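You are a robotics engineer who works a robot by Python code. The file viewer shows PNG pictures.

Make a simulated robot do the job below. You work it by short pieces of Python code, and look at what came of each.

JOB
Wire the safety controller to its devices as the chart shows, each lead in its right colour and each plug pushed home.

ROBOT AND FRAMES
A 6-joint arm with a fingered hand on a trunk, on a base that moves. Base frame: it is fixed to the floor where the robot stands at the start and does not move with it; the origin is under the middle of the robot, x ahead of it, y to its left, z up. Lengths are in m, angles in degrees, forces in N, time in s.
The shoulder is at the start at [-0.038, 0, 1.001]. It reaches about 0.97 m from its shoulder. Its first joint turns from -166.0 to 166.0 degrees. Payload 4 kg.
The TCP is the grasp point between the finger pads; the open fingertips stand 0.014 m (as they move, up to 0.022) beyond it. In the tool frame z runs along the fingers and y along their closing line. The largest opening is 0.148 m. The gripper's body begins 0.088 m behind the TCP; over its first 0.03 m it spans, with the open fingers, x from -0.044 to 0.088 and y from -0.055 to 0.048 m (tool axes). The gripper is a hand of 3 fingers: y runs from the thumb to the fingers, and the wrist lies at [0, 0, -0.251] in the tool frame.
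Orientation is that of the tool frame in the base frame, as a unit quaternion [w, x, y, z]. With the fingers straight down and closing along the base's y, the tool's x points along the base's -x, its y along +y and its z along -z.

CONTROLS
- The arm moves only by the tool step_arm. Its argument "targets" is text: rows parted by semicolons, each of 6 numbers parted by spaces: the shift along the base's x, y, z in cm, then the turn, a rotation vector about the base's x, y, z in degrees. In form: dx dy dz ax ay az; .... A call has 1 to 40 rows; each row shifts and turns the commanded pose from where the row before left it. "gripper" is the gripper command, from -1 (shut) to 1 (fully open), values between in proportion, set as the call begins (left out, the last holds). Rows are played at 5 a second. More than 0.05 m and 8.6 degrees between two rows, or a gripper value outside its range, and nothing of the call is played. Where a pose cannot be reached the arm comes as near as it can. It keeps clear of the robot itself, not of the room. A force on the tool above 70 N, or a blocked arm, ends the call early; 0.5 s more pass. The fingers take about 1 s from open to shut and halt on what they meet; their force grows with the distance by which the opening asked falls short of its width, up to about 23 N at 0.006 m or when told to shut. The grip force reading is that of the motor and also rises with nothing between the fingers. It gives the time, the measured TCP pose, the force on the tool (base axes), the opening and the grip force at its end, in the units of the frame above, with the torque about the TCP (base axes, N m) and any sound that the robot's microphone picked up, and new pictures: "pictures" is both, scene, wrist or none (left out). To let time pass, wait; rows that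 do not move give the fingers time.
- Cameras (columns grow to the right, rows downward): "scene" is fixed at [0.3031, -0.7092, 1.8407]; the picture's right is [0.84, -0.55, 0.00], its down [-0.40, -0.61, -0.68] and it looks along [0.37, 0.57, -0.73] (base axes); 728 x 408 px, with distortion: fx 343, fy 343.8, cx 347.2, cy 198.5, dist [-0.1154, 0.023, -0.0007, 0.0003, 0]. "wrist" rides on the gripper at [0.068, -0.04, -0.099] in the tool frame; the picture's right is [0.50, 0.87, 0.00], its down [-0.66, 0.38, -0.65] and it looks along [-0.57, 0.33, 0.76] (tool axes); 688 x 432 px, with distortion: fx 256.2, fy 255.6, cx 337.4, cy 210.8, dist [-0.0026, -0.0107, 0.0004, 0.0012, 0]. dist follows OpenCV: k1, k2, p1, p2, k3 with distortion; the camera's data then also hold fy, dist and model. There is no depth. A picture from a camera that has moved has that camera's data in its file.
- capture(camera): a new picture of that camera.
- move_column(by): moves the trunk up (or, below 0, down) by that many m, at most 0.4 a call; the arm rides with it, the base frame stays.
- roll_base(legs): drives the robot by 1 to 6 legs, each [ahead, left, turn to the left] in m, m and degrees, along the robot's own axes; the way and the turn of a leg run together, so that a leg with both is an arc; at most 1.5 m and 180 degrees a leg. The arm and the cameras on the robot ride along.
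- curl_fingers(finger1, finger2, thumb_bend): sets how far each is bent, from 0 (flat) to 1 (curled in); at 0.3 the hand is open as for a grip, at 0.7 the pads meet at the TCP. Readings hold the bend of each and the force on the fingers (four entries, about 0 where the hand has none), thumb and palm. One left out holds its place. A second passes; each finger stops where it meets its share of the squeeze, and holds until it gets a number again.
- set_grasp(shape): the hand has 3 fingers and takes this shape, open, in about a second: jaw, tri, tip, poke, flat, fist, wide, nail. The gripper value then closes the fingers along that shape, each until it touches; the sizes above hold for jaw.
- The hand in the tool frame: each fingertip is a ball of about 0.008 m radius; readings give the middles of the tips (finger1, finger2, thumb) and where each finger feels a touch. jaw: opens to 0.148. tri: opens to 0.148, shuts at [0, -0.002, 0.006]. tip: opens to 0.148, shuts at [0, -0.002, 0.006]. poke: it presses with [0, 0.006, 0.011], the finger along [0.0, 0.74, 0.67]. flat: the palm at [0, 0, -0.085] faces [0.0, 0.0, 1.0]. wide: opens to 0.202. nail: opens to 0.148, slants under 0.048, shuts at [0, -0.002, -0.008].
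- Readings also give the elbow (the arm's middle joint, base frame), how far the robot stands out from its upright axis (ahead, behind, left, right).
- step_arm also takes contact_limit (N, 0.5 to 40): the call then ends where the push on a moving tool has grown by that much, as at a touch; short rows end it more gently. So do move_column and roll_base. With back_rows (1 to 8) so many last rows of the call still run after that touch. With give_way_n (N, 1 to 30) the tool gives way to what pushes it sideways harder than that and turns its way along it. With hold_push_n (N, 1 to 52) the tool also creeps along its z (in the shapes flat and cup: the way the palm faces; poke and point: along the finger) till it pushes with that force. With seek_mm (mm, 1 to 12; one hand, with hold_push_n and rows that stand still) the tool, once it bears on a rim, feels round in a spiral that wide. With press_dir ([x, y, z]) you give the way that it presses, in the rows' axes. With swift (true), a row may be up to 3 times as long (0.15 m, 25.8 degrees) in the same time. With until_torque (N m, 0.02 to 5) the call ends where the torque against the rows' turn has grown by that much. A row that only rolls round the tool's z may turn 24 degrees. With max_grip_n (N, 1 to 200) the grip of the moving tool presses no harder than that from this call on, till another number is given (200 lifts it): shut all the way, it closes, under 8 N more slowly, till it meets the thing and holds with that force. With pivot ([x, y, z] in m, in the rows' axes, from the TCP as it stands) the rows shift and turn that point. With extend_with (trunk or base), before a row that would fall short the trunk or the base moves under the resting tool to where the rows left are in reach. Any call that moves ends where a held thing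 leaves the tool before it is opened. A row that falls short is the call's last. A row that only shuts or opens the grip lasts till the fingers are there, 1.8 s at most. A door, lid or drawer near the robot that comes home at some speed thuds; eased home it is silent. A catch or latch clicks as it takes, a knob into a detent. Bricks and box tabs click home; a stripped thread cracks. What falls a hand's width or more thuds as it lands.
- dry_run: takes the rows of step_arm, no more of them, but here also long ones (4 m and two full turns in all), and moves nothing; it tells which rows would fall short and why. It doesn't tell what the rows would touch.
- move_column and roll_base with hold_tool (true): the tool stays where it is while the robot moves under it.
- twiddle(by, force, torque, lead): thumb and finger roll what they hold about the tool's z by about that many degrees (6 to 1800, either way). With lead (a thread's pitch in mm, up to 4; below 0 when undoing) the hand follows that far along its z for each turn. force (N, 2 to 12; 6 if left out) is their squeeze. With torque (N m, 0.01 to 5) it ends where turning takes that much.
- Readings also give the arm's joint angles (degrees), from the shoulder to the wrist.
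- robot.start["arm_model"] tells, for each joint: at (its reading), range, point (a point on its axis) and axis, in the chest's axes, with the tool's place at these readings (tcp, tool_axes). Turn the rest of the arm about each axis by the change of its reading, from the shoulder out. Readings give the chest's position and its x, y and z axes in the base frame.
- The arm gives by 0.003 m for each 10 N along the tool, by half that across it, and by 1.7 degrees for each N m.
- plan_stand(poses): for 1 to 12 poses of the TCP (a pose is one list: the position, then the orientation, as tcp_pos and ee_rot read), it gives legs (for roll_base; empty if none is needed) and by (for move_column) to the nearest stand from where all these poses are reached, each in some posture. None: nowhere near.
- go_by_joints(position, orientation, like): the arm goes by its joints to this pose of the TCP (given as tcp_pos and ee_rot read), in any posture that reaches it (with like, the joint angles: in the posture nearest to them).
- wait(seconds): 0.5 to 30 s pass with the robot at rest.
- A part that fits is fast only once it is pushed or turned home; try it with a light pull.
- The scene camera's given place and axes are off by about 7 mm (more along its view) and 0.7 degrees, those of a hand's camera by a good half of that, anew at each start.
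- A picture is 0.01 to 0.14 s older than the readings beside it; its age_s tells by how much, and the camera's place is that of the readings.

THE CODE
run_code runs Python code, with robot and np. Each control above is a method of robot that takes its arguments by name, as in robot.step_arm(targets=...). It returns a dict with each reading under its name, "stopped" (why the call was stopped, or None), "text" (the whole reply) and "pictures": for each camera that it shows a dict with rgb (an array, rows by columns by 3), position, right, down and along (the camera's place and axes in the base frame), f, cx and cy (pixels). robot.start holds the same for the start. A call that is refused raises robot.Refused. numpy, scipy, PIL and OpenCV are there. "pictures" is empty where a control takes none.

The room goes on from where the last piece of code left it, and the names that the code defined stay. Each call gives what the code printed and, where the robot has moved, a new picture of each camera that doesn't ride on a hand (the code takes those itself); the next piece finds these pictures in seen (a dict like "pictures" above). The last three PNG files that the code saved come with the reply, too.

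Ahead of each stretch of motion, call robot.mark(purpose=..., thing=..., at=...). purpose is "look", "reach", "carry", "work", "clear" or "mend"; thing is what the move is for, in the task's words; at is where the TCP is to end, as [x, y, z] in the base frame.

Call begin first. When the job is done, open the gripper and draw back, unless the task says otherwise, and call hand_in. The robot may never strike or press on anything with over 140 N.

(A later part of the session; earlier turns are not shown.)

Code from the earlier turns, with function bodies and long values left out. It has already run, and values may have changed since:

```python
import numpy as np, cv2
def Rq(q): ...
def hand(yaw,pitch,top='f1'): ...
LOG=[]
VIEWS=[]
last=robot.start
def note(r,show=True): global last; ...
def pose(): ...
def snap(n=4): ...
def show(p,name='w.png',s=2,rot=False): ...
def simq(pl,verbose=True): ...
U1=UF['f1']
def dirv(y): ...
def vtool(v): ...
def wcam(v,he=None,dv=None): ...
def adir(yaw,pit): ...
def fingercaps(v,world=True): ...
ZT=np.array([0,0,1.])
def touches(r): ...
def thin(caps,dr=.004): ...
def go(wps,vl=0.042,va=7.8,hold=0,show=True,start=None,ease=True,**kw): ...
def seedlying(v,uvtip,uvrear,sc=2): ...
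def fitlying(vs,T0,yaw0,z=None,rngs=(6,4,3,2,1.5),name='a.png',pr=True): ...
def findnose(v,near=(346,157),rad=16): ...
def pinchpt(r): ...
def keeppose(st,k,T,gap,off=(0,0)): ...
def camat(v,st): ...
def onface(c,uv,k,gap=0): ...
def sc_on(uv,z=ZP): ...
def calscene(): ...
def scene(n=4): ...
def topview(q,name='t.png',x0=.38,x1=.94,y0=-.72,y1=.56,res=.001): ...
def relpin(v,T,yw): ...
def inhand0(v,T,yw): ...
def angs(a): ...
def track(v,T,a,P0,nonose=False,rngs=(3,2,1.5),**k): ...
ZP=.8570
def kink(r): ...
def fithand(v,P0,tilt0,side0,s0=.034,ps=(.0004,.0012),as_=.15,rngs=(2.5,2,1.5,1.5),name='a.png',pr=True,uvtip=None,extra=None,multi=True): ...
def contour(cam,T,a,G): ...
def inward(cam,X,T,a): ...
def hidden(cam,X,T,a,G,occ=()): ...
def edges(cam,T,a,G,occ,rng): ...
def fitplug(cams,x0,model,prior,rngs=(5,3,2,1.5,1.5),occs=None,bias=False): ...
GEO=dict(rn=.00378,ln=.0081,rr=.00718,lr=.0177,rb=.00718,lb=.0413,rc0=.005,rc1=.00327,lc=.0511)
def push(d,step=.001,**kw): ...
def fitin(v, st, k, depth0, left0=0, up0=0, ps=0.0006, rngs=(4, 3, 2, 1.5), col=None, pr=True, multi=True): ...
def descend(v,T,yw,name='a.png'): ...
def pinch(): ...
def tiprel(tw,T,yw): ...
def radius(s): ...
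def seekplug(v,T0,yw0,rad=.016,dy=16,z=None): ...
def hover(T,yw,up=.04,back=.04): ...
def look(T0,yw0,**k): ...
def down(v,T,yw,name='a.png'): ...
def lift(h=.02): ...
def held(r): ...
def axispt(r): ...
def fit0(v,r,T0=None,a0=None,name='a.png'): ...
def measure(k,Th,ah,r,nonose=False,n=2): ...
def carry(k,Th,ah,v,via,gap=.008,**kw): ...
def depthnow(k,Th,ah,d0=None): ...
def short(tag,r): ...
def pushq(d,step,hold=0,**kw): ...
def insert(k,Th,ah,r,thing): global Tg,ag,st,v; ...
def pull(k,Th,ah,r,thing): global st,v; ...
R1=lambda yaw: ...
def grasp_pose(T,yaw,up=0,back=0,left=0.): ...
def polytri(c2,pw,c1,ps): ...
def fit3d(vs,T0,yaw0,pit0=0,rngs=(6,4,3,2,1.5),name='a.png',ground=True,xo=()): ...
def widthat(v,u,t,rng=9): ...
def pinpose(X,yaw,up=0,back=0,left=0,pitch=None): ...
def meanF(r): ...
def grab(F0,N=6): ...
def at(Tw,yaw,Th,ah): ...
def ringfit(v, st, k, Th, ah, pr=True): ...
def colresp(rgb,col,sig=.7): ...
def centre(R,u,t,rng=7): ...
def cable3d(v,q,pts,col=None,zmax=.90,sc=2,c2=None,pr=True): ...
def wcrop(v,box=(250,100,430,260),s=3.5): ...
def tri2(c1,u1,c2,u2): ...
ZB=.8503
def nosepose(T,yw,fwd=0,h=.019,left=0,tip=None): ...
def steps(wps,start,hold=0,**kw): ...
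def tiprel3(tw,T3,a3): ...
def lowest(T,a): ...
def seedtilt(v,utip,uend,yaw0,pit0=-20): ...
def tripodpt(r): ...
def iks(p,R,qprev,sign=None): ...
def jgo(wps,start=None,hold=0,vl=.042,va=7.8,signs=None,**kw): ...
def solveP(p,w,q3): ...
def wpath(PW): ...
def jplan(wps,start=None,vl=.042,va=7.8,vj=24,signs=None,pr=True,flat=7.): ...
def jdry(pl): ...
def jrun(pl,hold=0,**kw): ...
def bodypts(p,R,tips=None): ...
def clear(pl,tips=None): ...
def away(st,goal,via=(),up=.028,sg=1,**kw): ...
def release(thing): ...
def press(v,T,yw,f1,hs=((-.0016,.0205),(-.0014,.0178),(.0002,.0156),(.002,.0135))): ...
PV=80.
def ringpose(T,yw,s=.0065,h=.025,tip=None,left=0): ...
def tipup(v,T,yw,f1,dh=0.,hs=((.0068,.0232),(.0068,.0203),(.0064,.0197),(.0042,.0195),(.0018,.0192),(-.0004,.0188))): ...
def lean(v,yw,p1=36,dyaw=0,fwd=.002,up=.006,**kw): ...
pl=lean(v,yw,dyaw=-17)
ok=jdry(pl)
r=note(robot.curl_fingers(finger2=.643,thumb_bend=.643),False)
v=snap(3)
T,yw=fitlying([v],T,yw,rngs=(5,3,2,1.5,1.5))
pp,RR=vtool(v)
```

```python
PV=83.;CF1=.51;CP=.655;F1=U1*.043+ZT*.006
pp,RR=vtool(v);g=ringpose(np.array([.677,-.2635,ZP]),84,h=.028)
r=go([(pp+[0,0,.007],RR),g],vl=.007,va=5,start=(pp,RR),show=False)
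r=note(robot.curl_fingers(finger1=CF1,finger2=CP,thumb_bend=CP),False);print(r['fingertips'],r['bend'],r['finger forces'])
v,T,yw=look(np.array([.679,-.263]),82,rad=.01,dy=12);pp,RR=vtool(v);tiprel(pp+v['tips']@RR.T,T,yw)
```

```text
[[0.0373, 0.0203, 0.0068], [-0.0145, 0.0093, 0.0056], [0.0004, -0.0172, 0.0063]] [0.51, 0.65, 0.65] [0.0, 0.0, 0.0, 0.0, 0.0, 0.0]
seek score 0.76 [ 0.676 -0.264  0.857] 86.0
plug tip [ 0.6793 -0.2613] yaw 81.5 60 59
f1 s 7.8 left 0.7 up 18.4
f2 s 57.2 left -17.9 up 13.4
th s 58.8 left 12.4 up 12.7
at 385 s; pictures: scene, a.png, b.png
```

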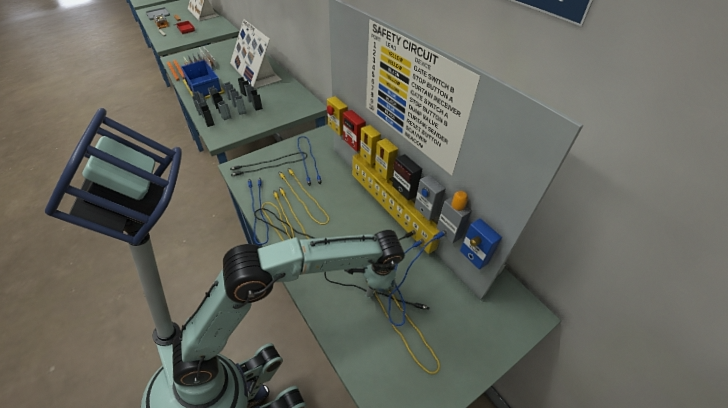

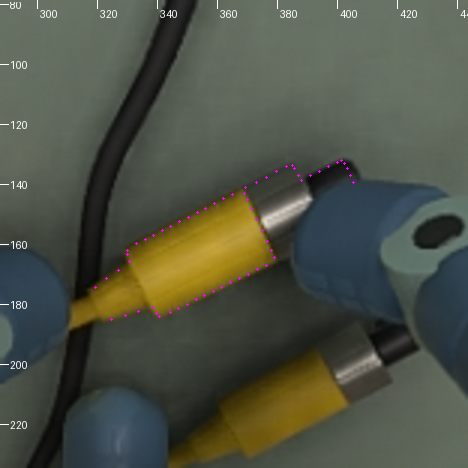

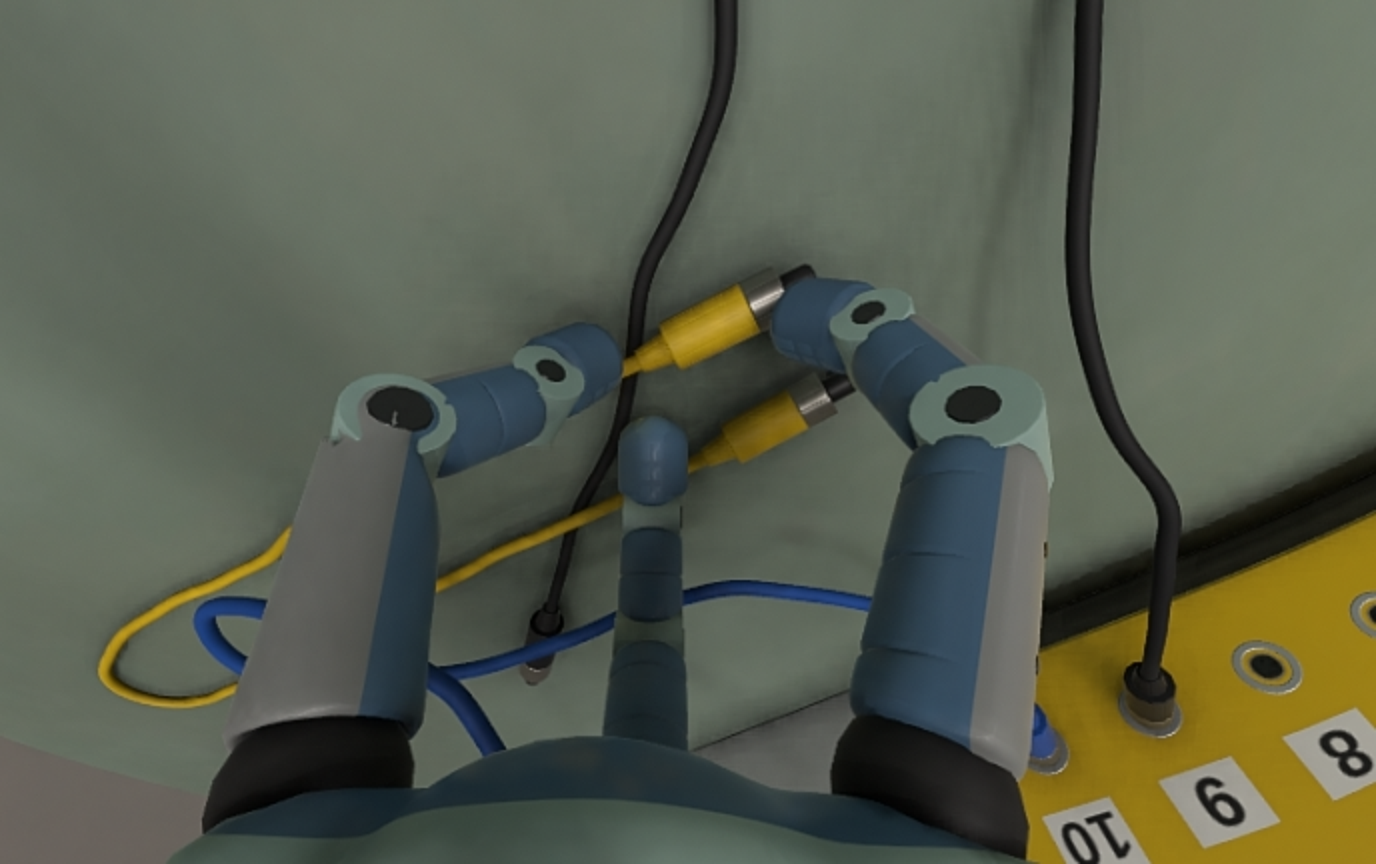

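```python
HS=((.0068,.0232),(.0068,.0206),(.0060,.0200),(.0036,.0198),(.0012,.0195),(0.,.0193))
def tipclose(v,T,yw,dyaw=0,left=0,dh=0.,p1=36):
    f1=np.array(last['fingertips'][0])*.5+F1*.5
    W=[ringpose(T,yw,s,h+dh,tip=f1,left=left) for s,h in HS]
    if not jdry((W+lean(W[-1],yw,p1,dyaw)[0],vtool(v))): return None
    r=steps(W,vtool(v),hold=0);r1=r
    r=note(robot.curl_fingers(finger2=.715,thumb_bend=.715),False);r2=r
    ok=r['finger forces'][0]>.6 and max(r['finger forces'][1],r['finger forces'][4])<2
    if ok: r=jrun(lean(pose(),yw,p1,dyaw))
    for r_ in(r1,r2):
        p_,R_=np.array(r_['tcp_pos']),Rq(r_['ee_rot']);tp=p_+np.array(r_['fingertips'])@R_.T
        print(r_['time'],r_['finger forces'],r_['ft_force'],'tip heights',((tp[:,2]-ZB)*1e3).round(1),r_['fingertips'])
    return ok
robot.mark(purpose='reach',thing='yellow lead plug for port 5',at=list(map(float,ringpose(T,yw,0,.0193)[0])))
ok=tipclose(v,T,yw,dyaw=-13,left=-.0003);print(ok)
v=snap(3);show(v,'b.png');print(last['fingertips'])
```

```text
dry: every row is in reach
386.5 [0.3, 0.0, 0.0, 0.0, 0.1, 0.0] [-0.5, 0.5, -0.4] tip heights [18.5 12.5 11.9] [[0.0366, 0.0219, 0.0058], [-0.0145, 0.0093, 0.0056], [0.0004, -0.0172, 0.0063]]
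387.9 [0.1, 5.1, 0.0, 0.0, 5.2, 0.0] [0.6, -1.1, 2.2] tip heights [22.1 14.9 16. ] [[0.0371, 0.02, 0.0039], [-0.007, 0.0047, 0.0056], [0.0, -0.0051, 0.0046]]
False
[[0.0371, 0.02, 0.0039], [-0.007, 0.0047, 0.0056], [0.0, -0.0051, 0.0046]]
at 388 s; pictures: scene, b.png
```

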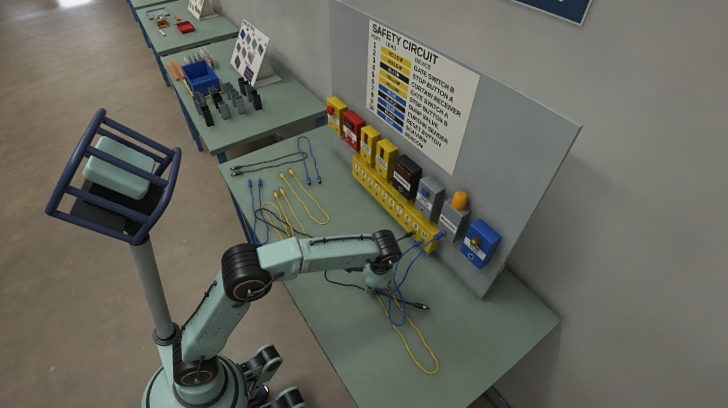

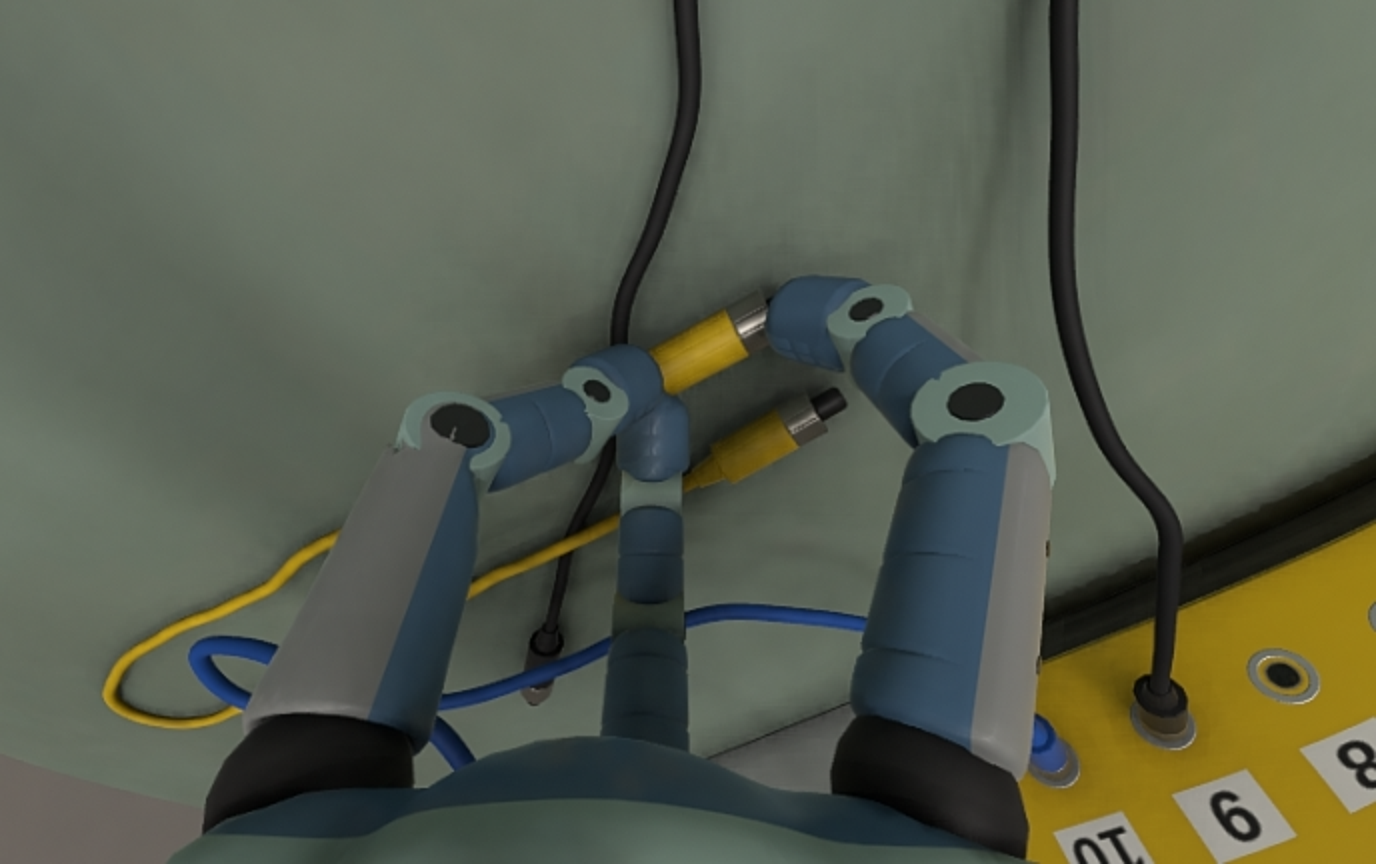

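```python
robot.mark(purpose='mend',thing='yellow lead plug for port 5',at=list(map(float,pose()[0]+[0,0,.006])))
r=note(robot.curl_fingers(finger2=CP,thumb_bend=CP),False);print(r['fingertips'],r['finger forces'],r['ft_force'])
v=snap(3);T,yw=seekplug(v,T,yw,rad=.008,dy=8);T,yw=fitlying([v],T,yw,rngs=(3,2,1.5,1.5));show(v,'b.png');pp,RR=vtool(v);tiprel(pp+v['tips']@RR.T,T,yw)
```

```text
[[0.0386, 0.0207, 0.006], [-0.0152, 0.0098, 0.0051], [-0.0003, -0.0148, 0.0048]] [0.9, 0.1, 0.1, 0.1, 0.0, 0.1] [0.2, 0.4, 1.0]
seek score 0.67 [ 0.6793 -0.2643  0.857 ] 81.48911626309112
plug tip [ 0.6803 -0.2609] yaw 83.1 52 47
f1 s 0.3 left 3.0 up 13.9
f2 s 52.5 left -13.2 up 8.4
th s 51.3 left 15.5 up 8.7
at 390 s; pictures: scene, a.png, b.png
```

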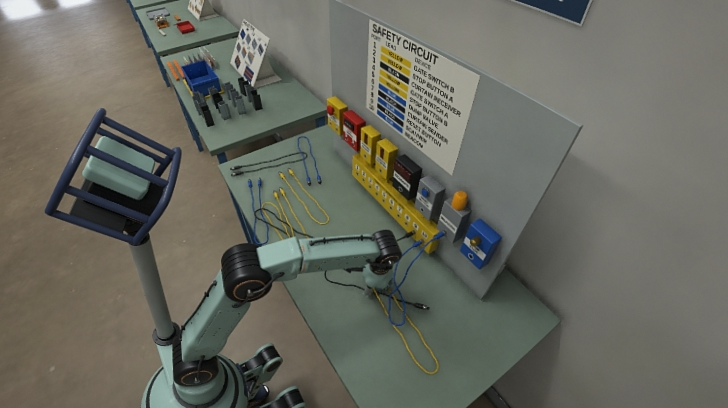

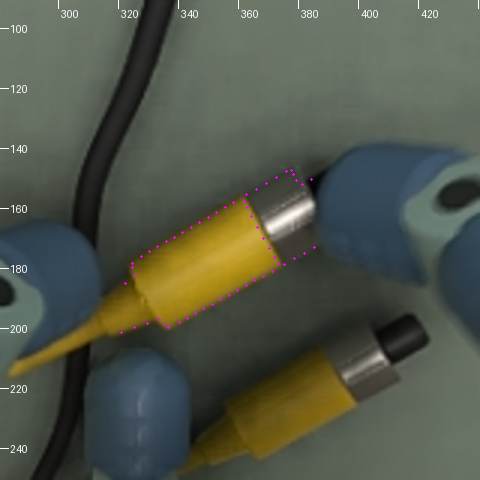

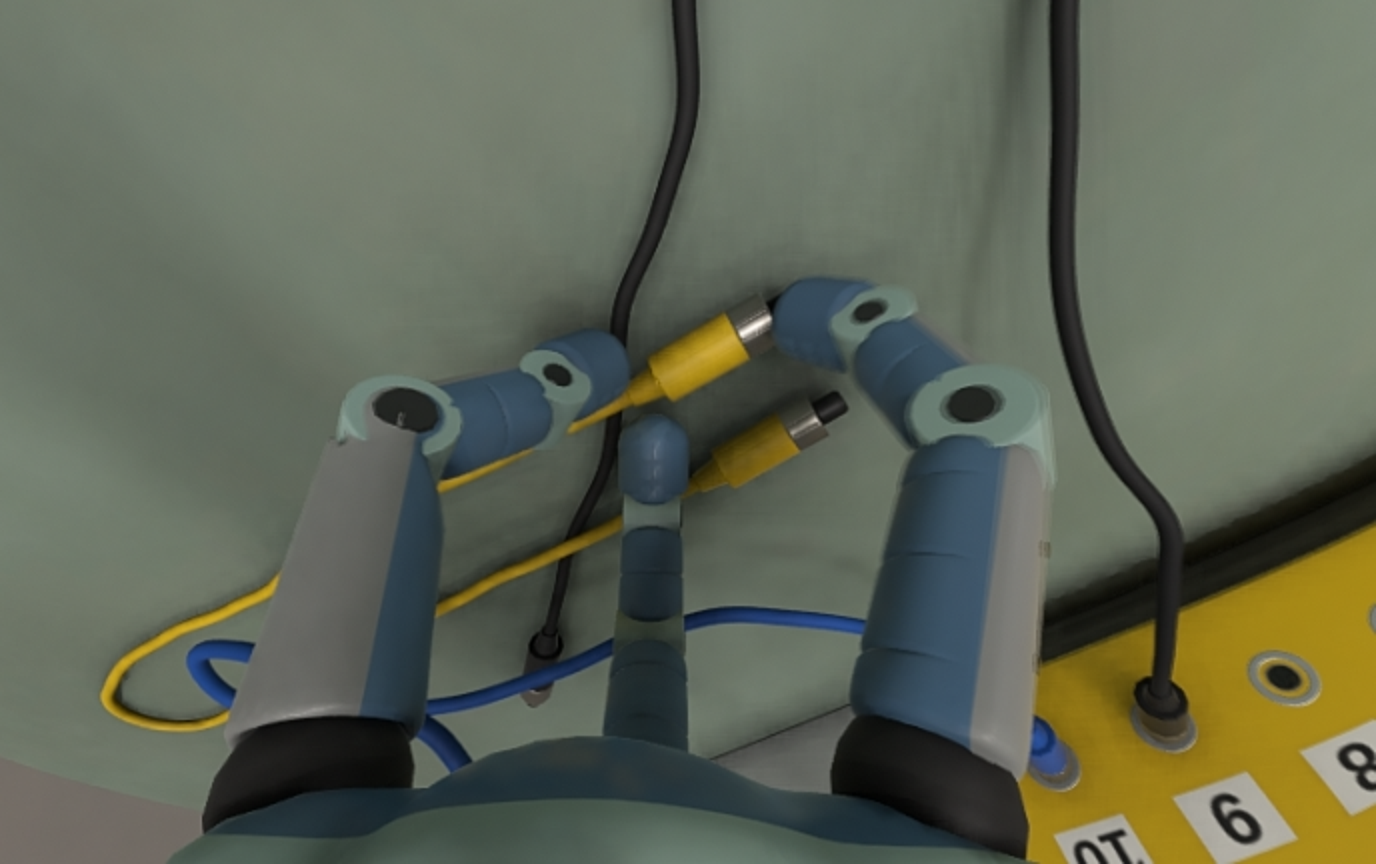

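```python
def fitz(vs,T0,yaw0,rngs=(2,1.5,1.5),pit=False,pr=True):
    cams=[wcam(v) for v in vs];occ=[thin(fingercaps(v),.001) for v in vs]
    mod=lambda x:(x[:3],adir(x[3],x[4] if pit else 0),GEO)
    x,info=fitplug(cams,np.r_[T0,np.radians(yaw0),0],mod,lambda x:np.array([x[4]/(1 if pit else .001)]),rngs,occ,bias=True)
    if pr: print('tip',x[:3].round(4),'yaw %.1f pitch %.1f'%tuple(np.degrees(x[3:5])),info['n'],info['inl'],'bias',info['bias'].round(2))
    return x[:3],np.degrees(x[3])
print([(i,w['tcp'].round(3).tolist()) for i,w in list(enumerate(VIEWS))[-11:]])
V=VIEWS[-11:]
for w,T_,y_ in [(VIEWS[-10],[.6713,-.2606,ZP],86),(VIEWS[-10],[.7072,-.2654,ZP],92.8),(VIEWS[-9],[.6709,-.2601,ZP],85.8),(VIEWS[-8],[.6708,-.2674,ZP],85.6),(VIEWS[-7],[.6716,-.2672,ZP],85.6),(VIEWS[-3],[.6793,-.2613,ZP],81.5),(VIEWS[-1],[.6803,-.2609,ZP],83.1)]:
    fitz([w],np.array(T_),y_);fitz([w],np.array(T_),y_,pit=True)
print('far plug, all views');fitz([VIEWS[i] for i in(-10,-9,-8,-7,-6,-5,-3,-1)],np.array([.7072,-.2654,ZP]),92.8,rngs=(3,2,1.5,1.5))
fitz([VIEWS[i] for i in(-10,-9)],np.array([.6713,-.2606,ZP]),86)
```

```text
[(151, [0.84, -0.23, 0.912]), (152, [0.662, -0.308, 0.901]), (153, [0.668, -0.312, 0.877]), (154, [0.667, -0.307, 0.869]), (155, [0.668, -0.313, 0.876]), (156, [0.667, -0.305, 0.868]), (157, [0.667, -0.306, 0.869]), (158, [0.668, -0.307, 0.869]), (159, [0.672, -0.312, 0.877]), (160, [0.673, -0.304, 0.871]), (161, [0.674, -0.306, 0.871])]
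tip [ 0.6678 -0.2596  0.8638] yaw 85.9 pitch -0.0 68 67 bias [-0.29]
tip [ 0.6669 -0.2595  0.8656] yaw 88.0 pitch 4.2 67 64 bias [-0.26]
tip [ 0.7025 -0.2644  0.8627] yaw 93.0 pitch 0.0 51 50 bias [-0.32]
tip [ 0.7024 -0.2644  0.8628] yaw 93.0 pitch -0.1 52 51 bias [-0.33]
tip [ 0.6689 -0.2595  0.8606] yaw 85.7 pitch 0.0 60 56 bias [-0.22]
tip [ 0.6674 -0.2591  0.8632] yaw 87.4 pitch 3.0 60 58 bias [-0.34]
tip [ 0.6675 -0.266   0.8624] yaw 85.5 pitch 0.0 60 58 bias [-0.29]
tip [ 0.6675 -0.266   0.8625] yaw 85.5 pitch 0.1 60 58 bias [-0.35]
tip [ 0.6687 -0.2669  0.8626] yaw 85.4 pitch -0.0 61 56 bias [-0.24]
tip [ 0.6684 -0.2668  0.8631] yaw 85.8 pitch 0.8 61 57 bias [-0.24]
tip [ 0.677  -0.2607  0.8613] yaw 81.5 pitch 0.0 63 59 bias [-0.3]
tip [ 0.6763 -0.2604  0.8629] yaw 83.0 pitch 3.2 61 57 bias [-0.26]
tip [ 0.6768 -0.2595  0.8627] yaw 83.5 pitch -0.0 52 51 bias [-0.48]
tip [ 0.6776 -0.2598  0.8614] yaw 82.6 pitch -1.3 54 53 bias [-0.42]
far plug, all views
tip [ 0.6992 -0.2632  0.867 ] yaw 93.3 pitch 0.0 200 147 bias [-0.39]
tip [ 0.6703 -0.26    0.8587] yaw 85.7 pitch -0.0 131 108 bias [0.09]
at 390 s; pictures: none, as the robot has not moved
```

```python
print(touches(last),last['fingertips'],last['tcp_pos'],vtool(v)[0].round(4))
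COL='black'
for i in range(len(VIEWS)-26,len(VIEWS)-12):
    w=VIEWS[i];print(i,w['tcp'].round(4),int(np.degrees(np.arcsin(-w['R'][2,2]))),w['tips'][0])
COL='yellow'
T,yw=fitlying([v],T,yw,z=.8594,rngs=(3,2,1.5,1.5));pp,RR=vtool(v);tiprel(pp+v['tips']@RR.T,T,yw)
T3,y3,p3=fit3d([v],T,yw,0,rngs=(2,1.5,1.5),ground=False,name=None)
# all bench touches so far
for r_ in LOG:
    if 'tcp_pos' not in r_ or 'fingertips' not in r_: continue
    tc=touches(r_)
    if not tc: continue
    p_,R_=np.array(r_['tcp_pos']),Rq(r_['ee_rot']);tp=p_+np.array(r_['fingertips'])@R_.T
    for i,t_ in enumerate(tc[:3]):
        if t_ is not None:
            w=p_+R_@np.array(t_)
            if w[2]-ZB<.0035 and (w-tp[i])[2]<-.005: print(r_['time'],i,tp[i][:2].round(2),'centre %.1f touch %.1f'%((tp[i,2]-ZB)*1e3,(w[2]-ZB)*1e3),r_['ft_force'][2],int(np.degrees(np.arcsin(-R_[2,2]))))
```

```text
[[0.0381, 0.0228, 0.0154], None, None] [[0.0386, 0.0207, 0.006], [-0.0152, 0.0098, 0.0051], [-0.0003, -0.0148, 0.0048]] [0.6739, -0.3055, 0.8706] [ 0.6723 -0.3048  0.8715]
136 [ 0.7863 -0.175   0.8682] 87 [0.0428 0.0235 0.0052]
137 [ 0.7857 -0.1748  0.8674] 87 [0.0439 0.0255 0.0075]
138 [ 0.7768 -0.174   0.8776] 87 [0.041  0.0234 0.0061]
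139 [ 0.7782 -0.1733  0.8696] 87 [0.041  0.0234 0.0061]
140 [ 0.7788 -0.1738  0.8678] 87 [0.0419 0.0239 0.0048]
141 [ 0.7752 -0.1727  0.8733] 36 [0.0428 0.0236 0.0057]
142 [ 0.7754 -0.1728  0.8735] 36 [0.0271 0.0158 0.0063]
143 [ 0.7754 -0.1728  0.8735] 36 [0.0221 0.0121 0.0053]
144 [ 0.7799 -0.1742  0.873 ] 36 [0.0139 0.0075 0.0061]
145 [ 0.7808 -0.1741  0.879 ] 35 [0.0139 0.0075 0.0061]
146 [ 0.7819 -0.1758  0.8803] 34 [0.0139 0.0075 0.0061]
147 [ 0.7819 -0.1758  0.8803] 34 [0.0139 0.0075 0.0061]
148 [ 0.8218 -0.2305  0.9127] 16 [0.0132 0.0082 0.0065]
149 [ 0.8357 -0.2291  0.9136] 16 [0.0132 0.0082 0.0065]
plug tip [ 0.6788 -0.2601] yaw 83.4 53 53
f1 s 0.9 left 1.5 up 11.5
f2 s 53.1 left -14.6 up 6.0
th s 51.8 left 14.1 up 6.3
tip [ 0.6803 -0.2608  0.8568] yaw 81.1 pitch -3.7 54 53 cone [ 0.6731 -0.3071  0.8599]
9.6 2 [ 0.55 -0.27] centre 9.4 touch -1.1 2.7 37
10.6 2 [ 0.55 -0.27] centre 9.3 touch 0.4 3.6 37
11.2 2 [ 0.54 -0.27] centre 8.6 touch -0.7 1.8 38
12.5 1 [ 0.58 -0.28] centre 8.4 touch -1.7 6.6 37
12.5 2 [ 0.54 -0.27] centre 9.2 touch 0.3 6.6 37
33.2 1 [ 0.85 -0.26] centre 7.8 touch -0.8 8.3 37
33.2 2 [ 0.83 -0.23] centre 8.0 touch -1.2 8.3 37
34.5 2 [ 0.83 -0.23] centre 10.0 touch 2.7 7.8 37
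44.0 1 [ 0.84 -0.26] centre 9.1 touch 0.3 5.0 37
44.0 2 [ 0.82 -0.22] centre 10.1 touch -0.7 5.0 37
50.6 2 [ 0.82 -0.23] centre 9.3 touch -0.2 5.5 37
68.6 1 [ 0.86 -0.27] centre 7.8 touch 0.6 7.6 37
68.6 2 [ 0.84 -0.24] centre 8.3 touch 0.2 7.6 37
69.3 2 [ 0.84 -0.24] centre 9.4 touch 2.1 6.0 37
81.1 1 [ 0.86 -0.28] centre 8.6 touch -0.8 5.6 38
81.1 2 [ 0.84 -0.25] centre 9.2 touch -1.1 5.6 38
131.4 1 [ 0.84 -0.25] centre 7.7 touch -0.5 1.7 38
131.4 2 [ 0.82 -0.22] centre 8.8 touch -0.5 1.7 38
133.1 1 [ 0.84 -0.26] centre 7.5 touch 0.4 5.3 37
133.1 2 [ 0.81 -0.22] centre 9.1 touch -0.8 5.3 37
136.3 1 [ 0.83 -0.26] centre 9.6 touch 0.8 6.1 37
136.3 2 [ 0.82 -0.23] centre 9.8 touch 0.4 6.1 37
137.6 1 [ 0.83 -0.25] centre 9.8 touch 1.7 4.8 37
137.6 2 [ 0.82 -0.23] centre 10.5 touch 2.1 4.8 37
140.6 1 [ 0.83 -0.25] centre 8.4 touch -0.9 6.5 37
140.6 2 [ 0.82 -0.23] centre 9.9 touch -0.5 6.5 37
179.1 1 [ 0.47 -0.21] centre 9.0 touch -0.3 12.0 37
179.1 2 [ 0.45 -0.22] centre 9.0 touch -0.8 12.0 37
248.1 1 [ 0.86 -0.51] centre 9.1 touch 0.5 4.7 37
248.1 2 [ 0.88 -0.49] centre 9.9 touch -2.2 4.7 37
250.6 2 [ 0.88 -0.49] centre 8.1 touch 1.9 5.6 37
266.1 1 [ 0.87 -0.35] centre 9.9 touch -0.1 2.3 37
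266.1 2 [ 0.86 -0.32] centre 10.0 touch -0.8 2.3 37
267.3 1 [ 0.87 -0.35] centre 8.7 touch 0.0 5.1 37
267.3 2 [ 0.86 -0.32] centre 8.8 touch -0.8 5.1 37
286.9 2 [ 0.72 -0.29] centre 9.3 touch 0.1 7.7 51
292.3 1 [ 0.72 -0.32] centre 9.9 touch 3.3 1.1 50
328.4 1 [ 0.77 -0.19] centre 8.0 touch -0.5 3.1 88
378.9 1 [ 0.68 -0.31] centre 9.6 touch 0.4 6.0 79
at 390 s; pictures: a.png
```

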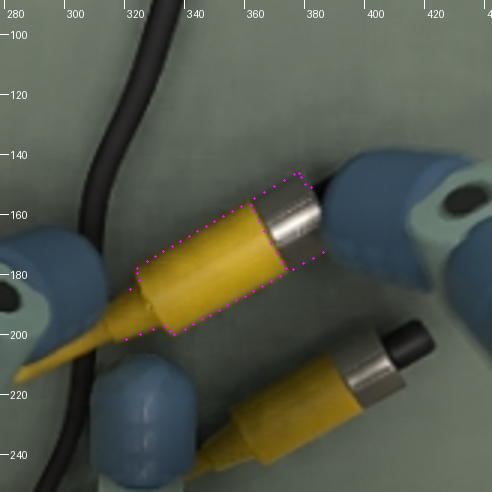

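```python
pp,RR=vtool(v);f1=F1.copy();X=pp+RR@f1;print('h now %.1f'%((X[2]-ZB)*1e3));yw=82.5;W=[]
for f,pv in((.3,84.2),(.65,85.6),(1,87)):
    R=hand(yw,pv);W.append((X+(dirv(yw)*.004-dirv(yw+90)*.0008-[0,0,.0038])*f-R@f1,R))
PV=87.
robot.mark(purpose='reach',thing='yellow lead plug for port 5',at=list(map(float,W[-1][0])))
r=steps(W,(pp,RR),hold=1);print(r['finger forces'],r['ft_force'],r['fingertips'],touches(r))
v=snap(2);T3,y3,p3=fit3d([v],np.array([.6803,-.2595,.8545]),yw,-15,rngs=(5,4,3,2,1.5));pp,RR=vtool(v);tw=pp+v['tips']@RR.T;tiprel3(tw,T3,adir(*np.radians([y3,p3])));print((tw[:,2]-ZB).round(4));show(v,'b.png')
```

```text
h now 20.5
[1.7, 0.1, 0.1, 0.0, 0.1, 0.0] [0.9, 0.7, 1.8] [[0.0373, 0.0214, 0.0075], [-0.0152, 0.0098, 0.0051], [0.0005, -0.0166, 0.006]] [[0.0342, 0.0207, 0.0139], None, None]
tip [ 0.6791 -0.2608  0.8553] yaw 84.9 pitch -12.9 54 52 cone [ 0.675  -0.3064  0.8658]
f1 s -0.6 left -1.6 up 10.0
f2 s 50.0 left -15.4 up -2.1
th s 48.0 left 15.3 up -2.5
[0.0147 0.0141 0.0133]
at 392 s; pictures: scene, a.png, b.png
```

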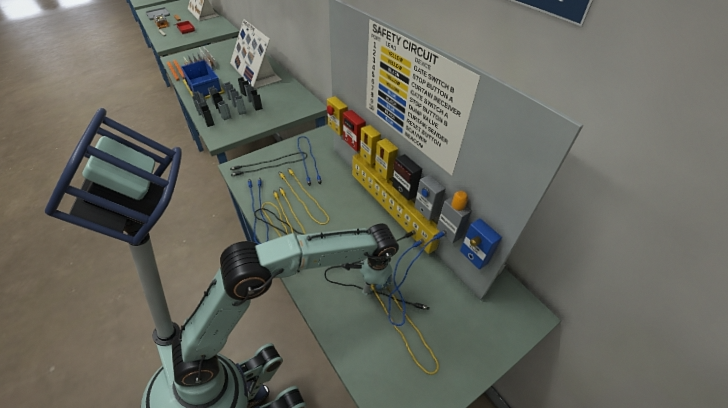

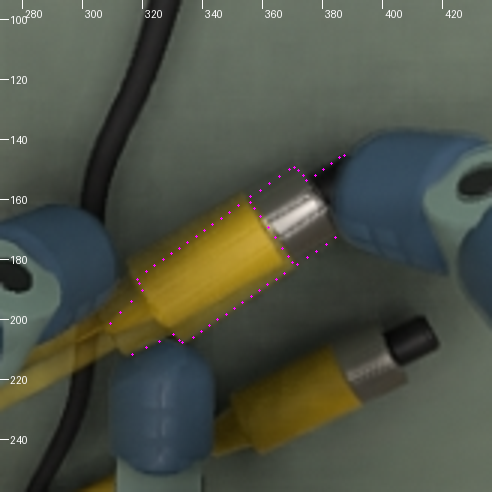

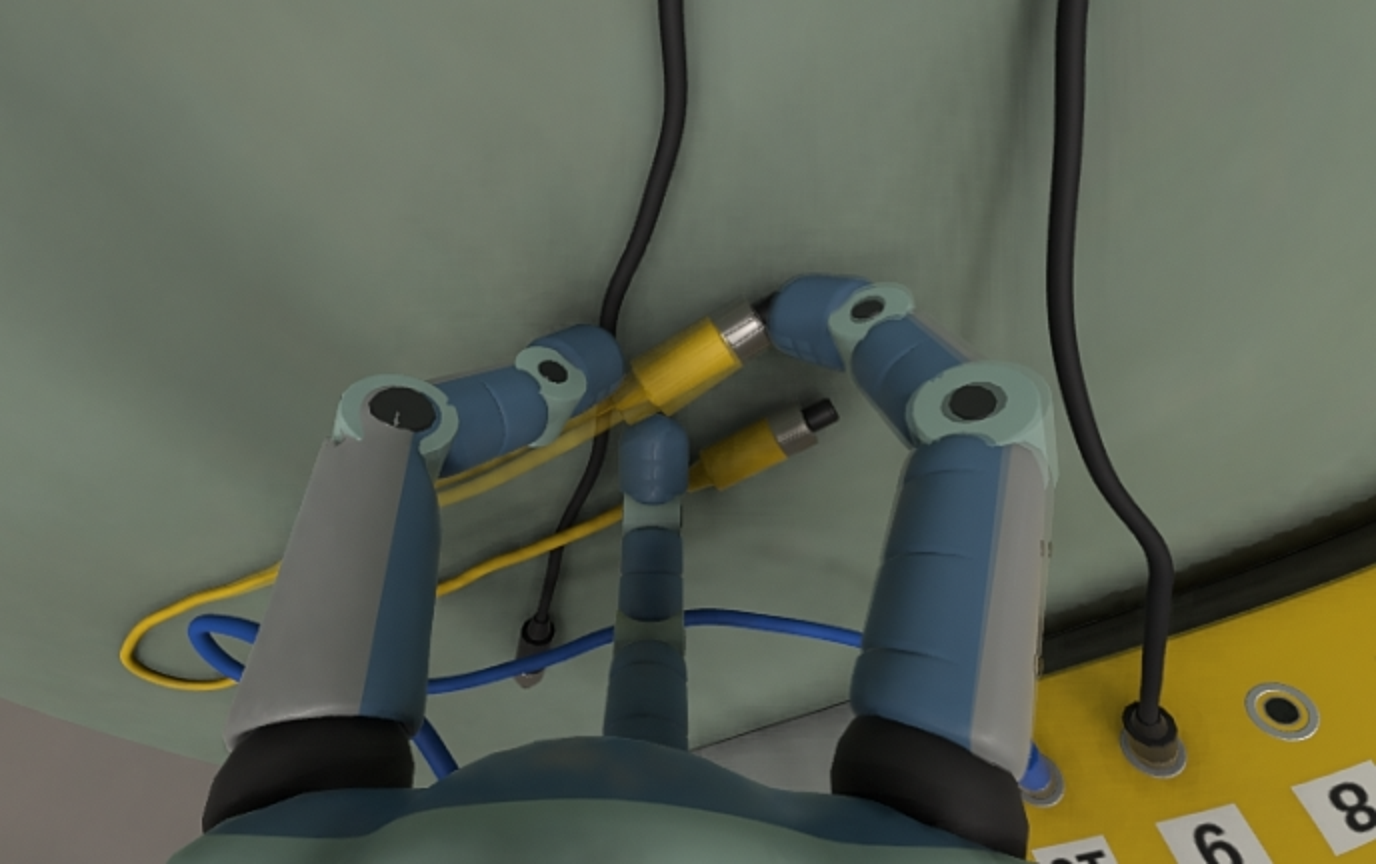

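```python
import collections
print(collections.Counter(r_.get('shape') for r_ in LOG))
for r_ in LOG:
    if r_.get('shape') not in('jaw',None): print(r_['time'],r_['shape'],r_['opening'],r_['fingertips'],r_['bend'])
v=snap(3);show(v,'b.png');wcrop(v,(230,120,470,300),5).save('a.png')
print(robot.start['text'])
```

```text
04, -0.0097, 0.0037]] [0.64, 0.69, 0.68]
149.5 fingers 0.0106 [[0.0173, 0.0107, 0.0046], [-0.0079, 0.0087, 0.0051], [0.0004, -0.0097, 0.0037]] [0.64, 0.69, 0.68]
154.0 fingers 0.0103 [[0.0173, 0.0107, 0.0046], [-0.0092, 0.008, 0.0045], [-0.0009, -0.0082, 0.0039]] [0.64, 0.69, 0.68]
158.1 fingers 0.0152 [[0.0215, 0.0136, 0.0046], [-0.0086, 0.0075, 0.0048], [-0.0009, -0.0082, 0.0039]] [0.61, 0.69, 0.68]
161.7 fingers 0.0217 [[0.0269, 0.016, 0.0063], [-0.0102, 0.0066, 0.0045], [-0.0006, -0.0087, 0.0038]] [0.57, 0.68, 0.68]
163.3 fingers 0.0213 [[0.0277, 0.016, 0.0054], [-0.0067, 0.0072, 0.0043], [0.0002, -0.007, 0.0037]] [0.57, 0.7, 0.68]
183.9 fingers 0.0061 [[0.013, 0.0065, 0.0044], [-0.0093, 0.0082, 0.0047], [-0.0001, -0.0102, 0.0047]] [0.67, 0.69, 0.68]
185.3 fingers 0.0118 [[0.0167, 0.0102, 0.0044], [-0.0076, 0.0071, 0.0044], [-0.0002, -0.0101, 0.0055]] [0.64, 0.69, 0.68]
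186.2 fingers 0.016 [[0.0217, 0.0129, 0.0055], [-0.0076, 0.0082, 0.0052], [0.0, -0.0087, 0.0036]] [0.61, 0.69, 0.68]
192.9 fingers 0.0143 [[0.0217, 0.0129, 0.0055], [-0.0058, 0.0046, 0.0047], [0.0, -0.0064, 0.0034]] [0.6, 0.71, 0.69]
199.5 fingers 0.0351 [[0.0147, 0.0091, 0.006], [-0.0156, 0.0093, 0.0067], [0.0002, -0.0382, 0.0054]] [0.64, 0.64, 0.53]
211.7 fingers 0.0 [[0.0081, 0.0045, 0.0064], [-0.0069, 0.006, 0.0057], [-0.0006, -0.0086, 0.0062]] [0.69, 0.69, 0.7]
212.9 fingers 0.0 [[0.0072, 0.0039, 0.006], [-0.0069, 0.006, 0.0057], [-0.0006, -0.0086, 0.0062]] [0.7, 0.69, 0.7]
216.4 fingers 0.0 [[0.0072, 0.0039, 0.006], [-0.0069, 0.006, 0.0057], [-0.0006, -0.0086, 0.0062]] [0.7, 0.69, 0.7]
225.8 fingers 0.0 [[0.0072, 0.0039, 0.006], [-0.0069, 0.006, 0.0057], [-0.0006, -0.0086, 0.0062]] [0.7, 0.69, 0.7]
231.4 fingers 0.0 [[0.0072, 0.0039, 0.006], [-0.0069, 0.006, 0.0057], [-0.0006, -0.0086, 0.0062]] [0.7, 0.69, 0.7]
236.0 fingers 0.0 [[0.0072, 0.0039, 0.006], [-0.0069, 0.006, 0.0057], [-0.0006, -0.0086, 0.0062]] [0.7, 0.69, 0.7]
240.5 fingers 0.0 [[0.0072, 0.0039, 0.006], [-0.0069, 0.006, 0.0057], [-0.0006, -0.0086, 0.0062]] [0.7, 0.69, 0.7]
250.6 fingers 0.0067 [[0.0135, 0.0077, 0.0053], [-0.0083, 0.0075, 0.0044], [0.0005, -0.0101, 0.0053]] [0.67, 0.69, 0.68]
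251.7 fingers 0.0111 [[0.0154, 0.0099, 0.0056], [-0.0074, 0.0075, 0.0041], [0.0002, -0.0118, 0.0051]] [0.65, 0.7, 0.67]
252.2 fingers 0.0121 [[0.0167, 0.0099, 0.0042], [-0.0074, 0.0075, 0.0041], [0.0002, -0.0118, 0.0051]] [0.64, 0.7, 0.67]
252.7 fingers 0.0121 [[0.0167, 0.0099, 0.0042], [-0.0074, 0.0075, 0.0041], [0.0002, -0.0118, 0.0051]] [0.64, 0.7, 0.67]
253.2 fingers 0.0121 [[0.0167, 0.0099, 0.0042], [-0.0074, 0.0075, 0.0041], [0.0002, -0.0118, 0.0051]] [0.64, 0.7, 0.67]
253.8 fingers 0.0121 [[0.0167, 0.0099, 0.0042], [-0.0074, 0.0075, 0.0041], [0.0002, -0.0118, 0.0051]] [0.64, 0.7, 0.67]
254.3 fingers 0.0121 [[0.0167, 0.0099, 0.0042], [-0.0074, 0.0075, 0.0041], [0.0002, -0.0118, 0.0051]] [0.64, 0.7, 0.67]
256.5 fingers 0.0121 [[0.0167, 0.0099, 0.0042], [-0.0074, 0.0075, 0.0041], [0.0002, -0.0118, 0.0051]] [0.64, 0.7, 0.67]
260.1 fingers 0.0162 [[0.0197, 0.0114, 0.0042], [-0.0082, 0.0049, 0.005], [-0.0003, -0.012, 0.0067]] [0.62, 0.7, 0.69]
262.3 fingers 0.0173 [[0.0238, 0.0128, 0.0048], [-0.0054, 0.0025, 0.0036], [-0.0003, -0.0105, 0.0058]] [0.6, 0.72, 0.69]
268.6 fingers 0.0096 [[0.0157, 0.0107, 0.0063], [-0.0093, 0.0049, 0.002], [0.0003, -0.0089, 0.0044]] [0.64, 0.7, 0.68]
270.0 fingers 0.0084 [[0.0167, 0.0101, 0.0059], [-0.0063, 0.0028, 0.0016], [-0.0005, -0.0055, 0.0043]] [0.64, 0.72, 0.69]
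288.5 fingers 0.0038 [[0.0156, 0.008, 0.0059], [-0.0106, 0.0096, 0.0051], [0.0008, 0.0043, -0.0017]] [0.64, 0.67, 0.76]
292.3 fingers 0.0001 [[0.0109, 0.0049, 0.0061], [-0.0093, 0.0097, 0.0085], [0.0005, 0.0016, -0.0029]] [0.67, 0.67, 0.75]
293.8 fingers 0.0 [[0.0109, 0.0049, 0.0061], [-0.0094, 0.0072, 0.0089], [-0.0003, -0.0031, 0.0024]] [0.67, 0.67, 0.72]
295.2 fingers 0.0 [[0.0109, 0.0049, 0.0061], [-0.0094, 0.0072, 0.0089], [-0.0003, -0.0031, 0.0024]] [0.67, 0.67, 0.72]
305.6 fingers 0.0054 [[0.0167, 0.0099, 0.0071], [-0.0043, 0.0074, 0.0105], [-0.0008, -0.0012, 0.0046]] [0.63, 0.68, 0.7]
307.1 fingers 0.0133 [[0.0235, 0.0144, 0.0062], [-0.0043, 0.0074, 0.0105], [-0.0003, -0.0002, 0.0053]] [0.59, 0.68, 0.7]
311.5 fingers 0.0133 [[0.0235, 0.0144, 0.0062], [-0.0043, 0.0074, 0.0105], [-0.0003, -0.0002, 0.0053]] [0.59, 0.68, 0.7]
321.7 fingers 0.0443 [[0.041, 0.0238, 0.0055], [-0.0173, 0.0099, 0.0059], [-0.0003, -0.0184, 0.006]] [0.49, 0.64, 0.64]
323.2 fingers 0.0453 [[0.042, 0.0233, 0.0063], [-0.0173, 0.0099, 0.0059], [-0.0003, -0.0184, 0.006]] [0.48, 0.64, 0.64]
324.6 fingers 0.0448 [[0.0428, 0.0235, 0.0052], [-0.0173, 0.0099, 0.0059], [-0.0003, -0.0184, 0.006]] [0.48, 0.64, 0.64]
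325.8 fingers 0.0456 [[0.0422, 0.0254, 0.0047], [-0.0173, 0.0099, 0.0059], [-0.0003, -0.0184, 0.006]] [0.48, 0.64, 0.64]
327.1 fingers 0.0403 [[0.0439, 0.0255, 0.0075], [-0.0109, 0.0078, 0.0073], [-0.0006, -0.0087, 0.0066]] [0.47, 0.66, 0.7]
328.4 fingers 0.0461 [[0.041, 0.0234, 0.0061], [-0.0131, 0.0078, 0.0076], [-0.0002, -0.0194, 0.0066]] [0.48, 0.66, 0.65]
329.5 fingers 0.0456 [[0.041, 0.0234, 0.0061], [-0.0166, 0.0102, 0.0074], [-0.0001, -0.0198, 0.0061]] [0.48, 0.63, 0.64]
330.8 fingers 0.045 [[0.041, 0.0234, 0.0061], [-0.0169, 0.0108, 0.0064], [-0.0001, -0.0198, 0.0061]] [0.48, 0.64, 0.64]
332.1 fingers 0.0361 [[0.0419, 0.0239, 0.0048], [-0.0088, 0.0046, 0.0069], [0.0008, -0.0066, 0.0065]] [0.49, 0.7, 0.7]
334.3 fingers 0.0371 [[0.0428, 0.0236, 0.0057], [-0.0056, 0.0023, 0.0049], [0.0, -0.0069, 0.0051]] [0.48, 0.71, 0.7]
352.7 fingers 0.0323 [[0.0296, 0.0171, 0.0065], [-0.0149, 0.009, 0.0077], [0.0005, -0.0188, 0.0055]] [0.55, 0.64, 0.64]
358.2 fingers 0.0459 [[0.0422, 0.0238, 0.0057], [-0.0169, 0.0098, 0.0049], [0.0005, -0.0188, 0.0055]] [0.48, 0.64, 0.64]
364.5 fingers 0.0459 [[0.0422, 0.0238, 0.0057], [-0.0169, 0.0098, 0.0049], [0.0005, -0.0188, 0.0055]] [0.48, 0.64, 0.64]
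366.5 fingers 0.0465 [[0.0439, 0.0253, 0.0049], [-0.0169, 0.0098, 0.0049], [0.0005, -0.0188, 0.0055]] [0.48, 0.64, 0.64]
368.5 fingers 0.0464 [[0.0426, 0.025, 0.0052], [-0.0169, 0.0098, 0.0049], [0.0005, -0.0188, 0.0055]] [0.48, 0.64, 0.64]
369.5 fingers 0.0373 [[0.035, 0.0202, 0.006], [-0.0169, 0.0098, 0.0049], [0.0005, -0.0188, 0.0055]] [0.53, 0.64, 0.64]
373.8 fingers 0.0367 [[0.0339, 0.019, 0.0062], [-0.0169, 0.0098, 0.0049], [0.0005, -0.0188, 0.0055]] [0.53, 0.64, 0.64]
377.6 fingers 0.023 [[0.0325, 0.0182, 0.0058], [-0.0123, 0.0093, 0.0078], [0.0004, -0.0039, 0.0029]] [0.54, 0.66, 0.73]
378.9 fingers 0.0363 [[0.0339, 0.0198, 0.006], [-0.0123, 0.0093, 0.0078], [-0.0006, -0.019, 0.0057]] [0.53, 0.65, 0.64]
382.9 fingers 0.0371 [[0.0339, 0.0198, 0.006], [-0.0184, 0.0107, 0.0077], [-0.0006, -0.019, 0.0057]] [0.53, 0.62, 0.64]
384.0 fingers 0.0386 [[0.0373, 0.0203, 0.0068], [-0.0145, 0.0093, 0.0056], [0.0004, -0.0172, 0.0063]] [0.51, 0.65, 0.65]
386.5 fingers 0.0395 [[0.0366, 0.0219, 0.0058], [-0.0145, 0.0093, 0.0056], [0.0004, -0.0172, 0.0063]] [0.51, 0.65, 0.65]
387.9 fingers 0.03 [[0.0371, 0.02, 0.0039], [-0.007, 0.0047, 0.0056], [0.0, -0.0051, 0.0046]] [0.52, 0.7, 0.7]
389.4 fingers 0.038 [[0.0386, 0.0207, 0.006], [-0.0152, 0.0098, 0.0051], [-0.0003, -0.0148, 0.0048]] [0.51, 0.65, 0.65]
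391.4 fingers 0.0386 [[0.0373, 0.0214, 0.0075], [-0.0152, 0.0098, 0.0051], [0.0005, -0.0166, 0.006]] [0.51, 0.65, 0.65]
time: 0.0
tcp_pos: [0.2668, -0.2193, 1.2133]
ee_rot: [0.001, 0.0, 1.0, -0.001]
ft_force: [0.3, -0.4, -0.4]
torque: [-0.02, -0.03, 0.01]
opening: 0.1478
grip_force: 0.0
shape: jaw
bend: [0.3, 0.3, 0.3]
finger forces: [0.0, 0.1, 0.1, 0.0, 0.1, 0.0]
fingertips: [[0.0703, 0.0413, 0.0064], [-0.0712, 0.0411, 0.006], [-0.0003, -0.081, 0.0065]]
joint angles: [46.6, -8.4, 0.0, 81.4, 8.3, 99.1, -134.7]
elbow: [0.0255, 0.0125, 1.3706]
trunk travel left (down, up): [-0.15, 0.167]
robot x, y, heading: [0.0004, 0.0001, 0.1]
stands out: [0.349, 0.316, 0.357, 0.311]
chest position: [-0.0668, -0.0, 1.0063]
chest axes: [[0.9806, 0.0, -0.196], [0.0, 1.0, 0.0], [0.196, 0.0, 0.9806]]
at 394 s; pictures: b.png, a.png
```

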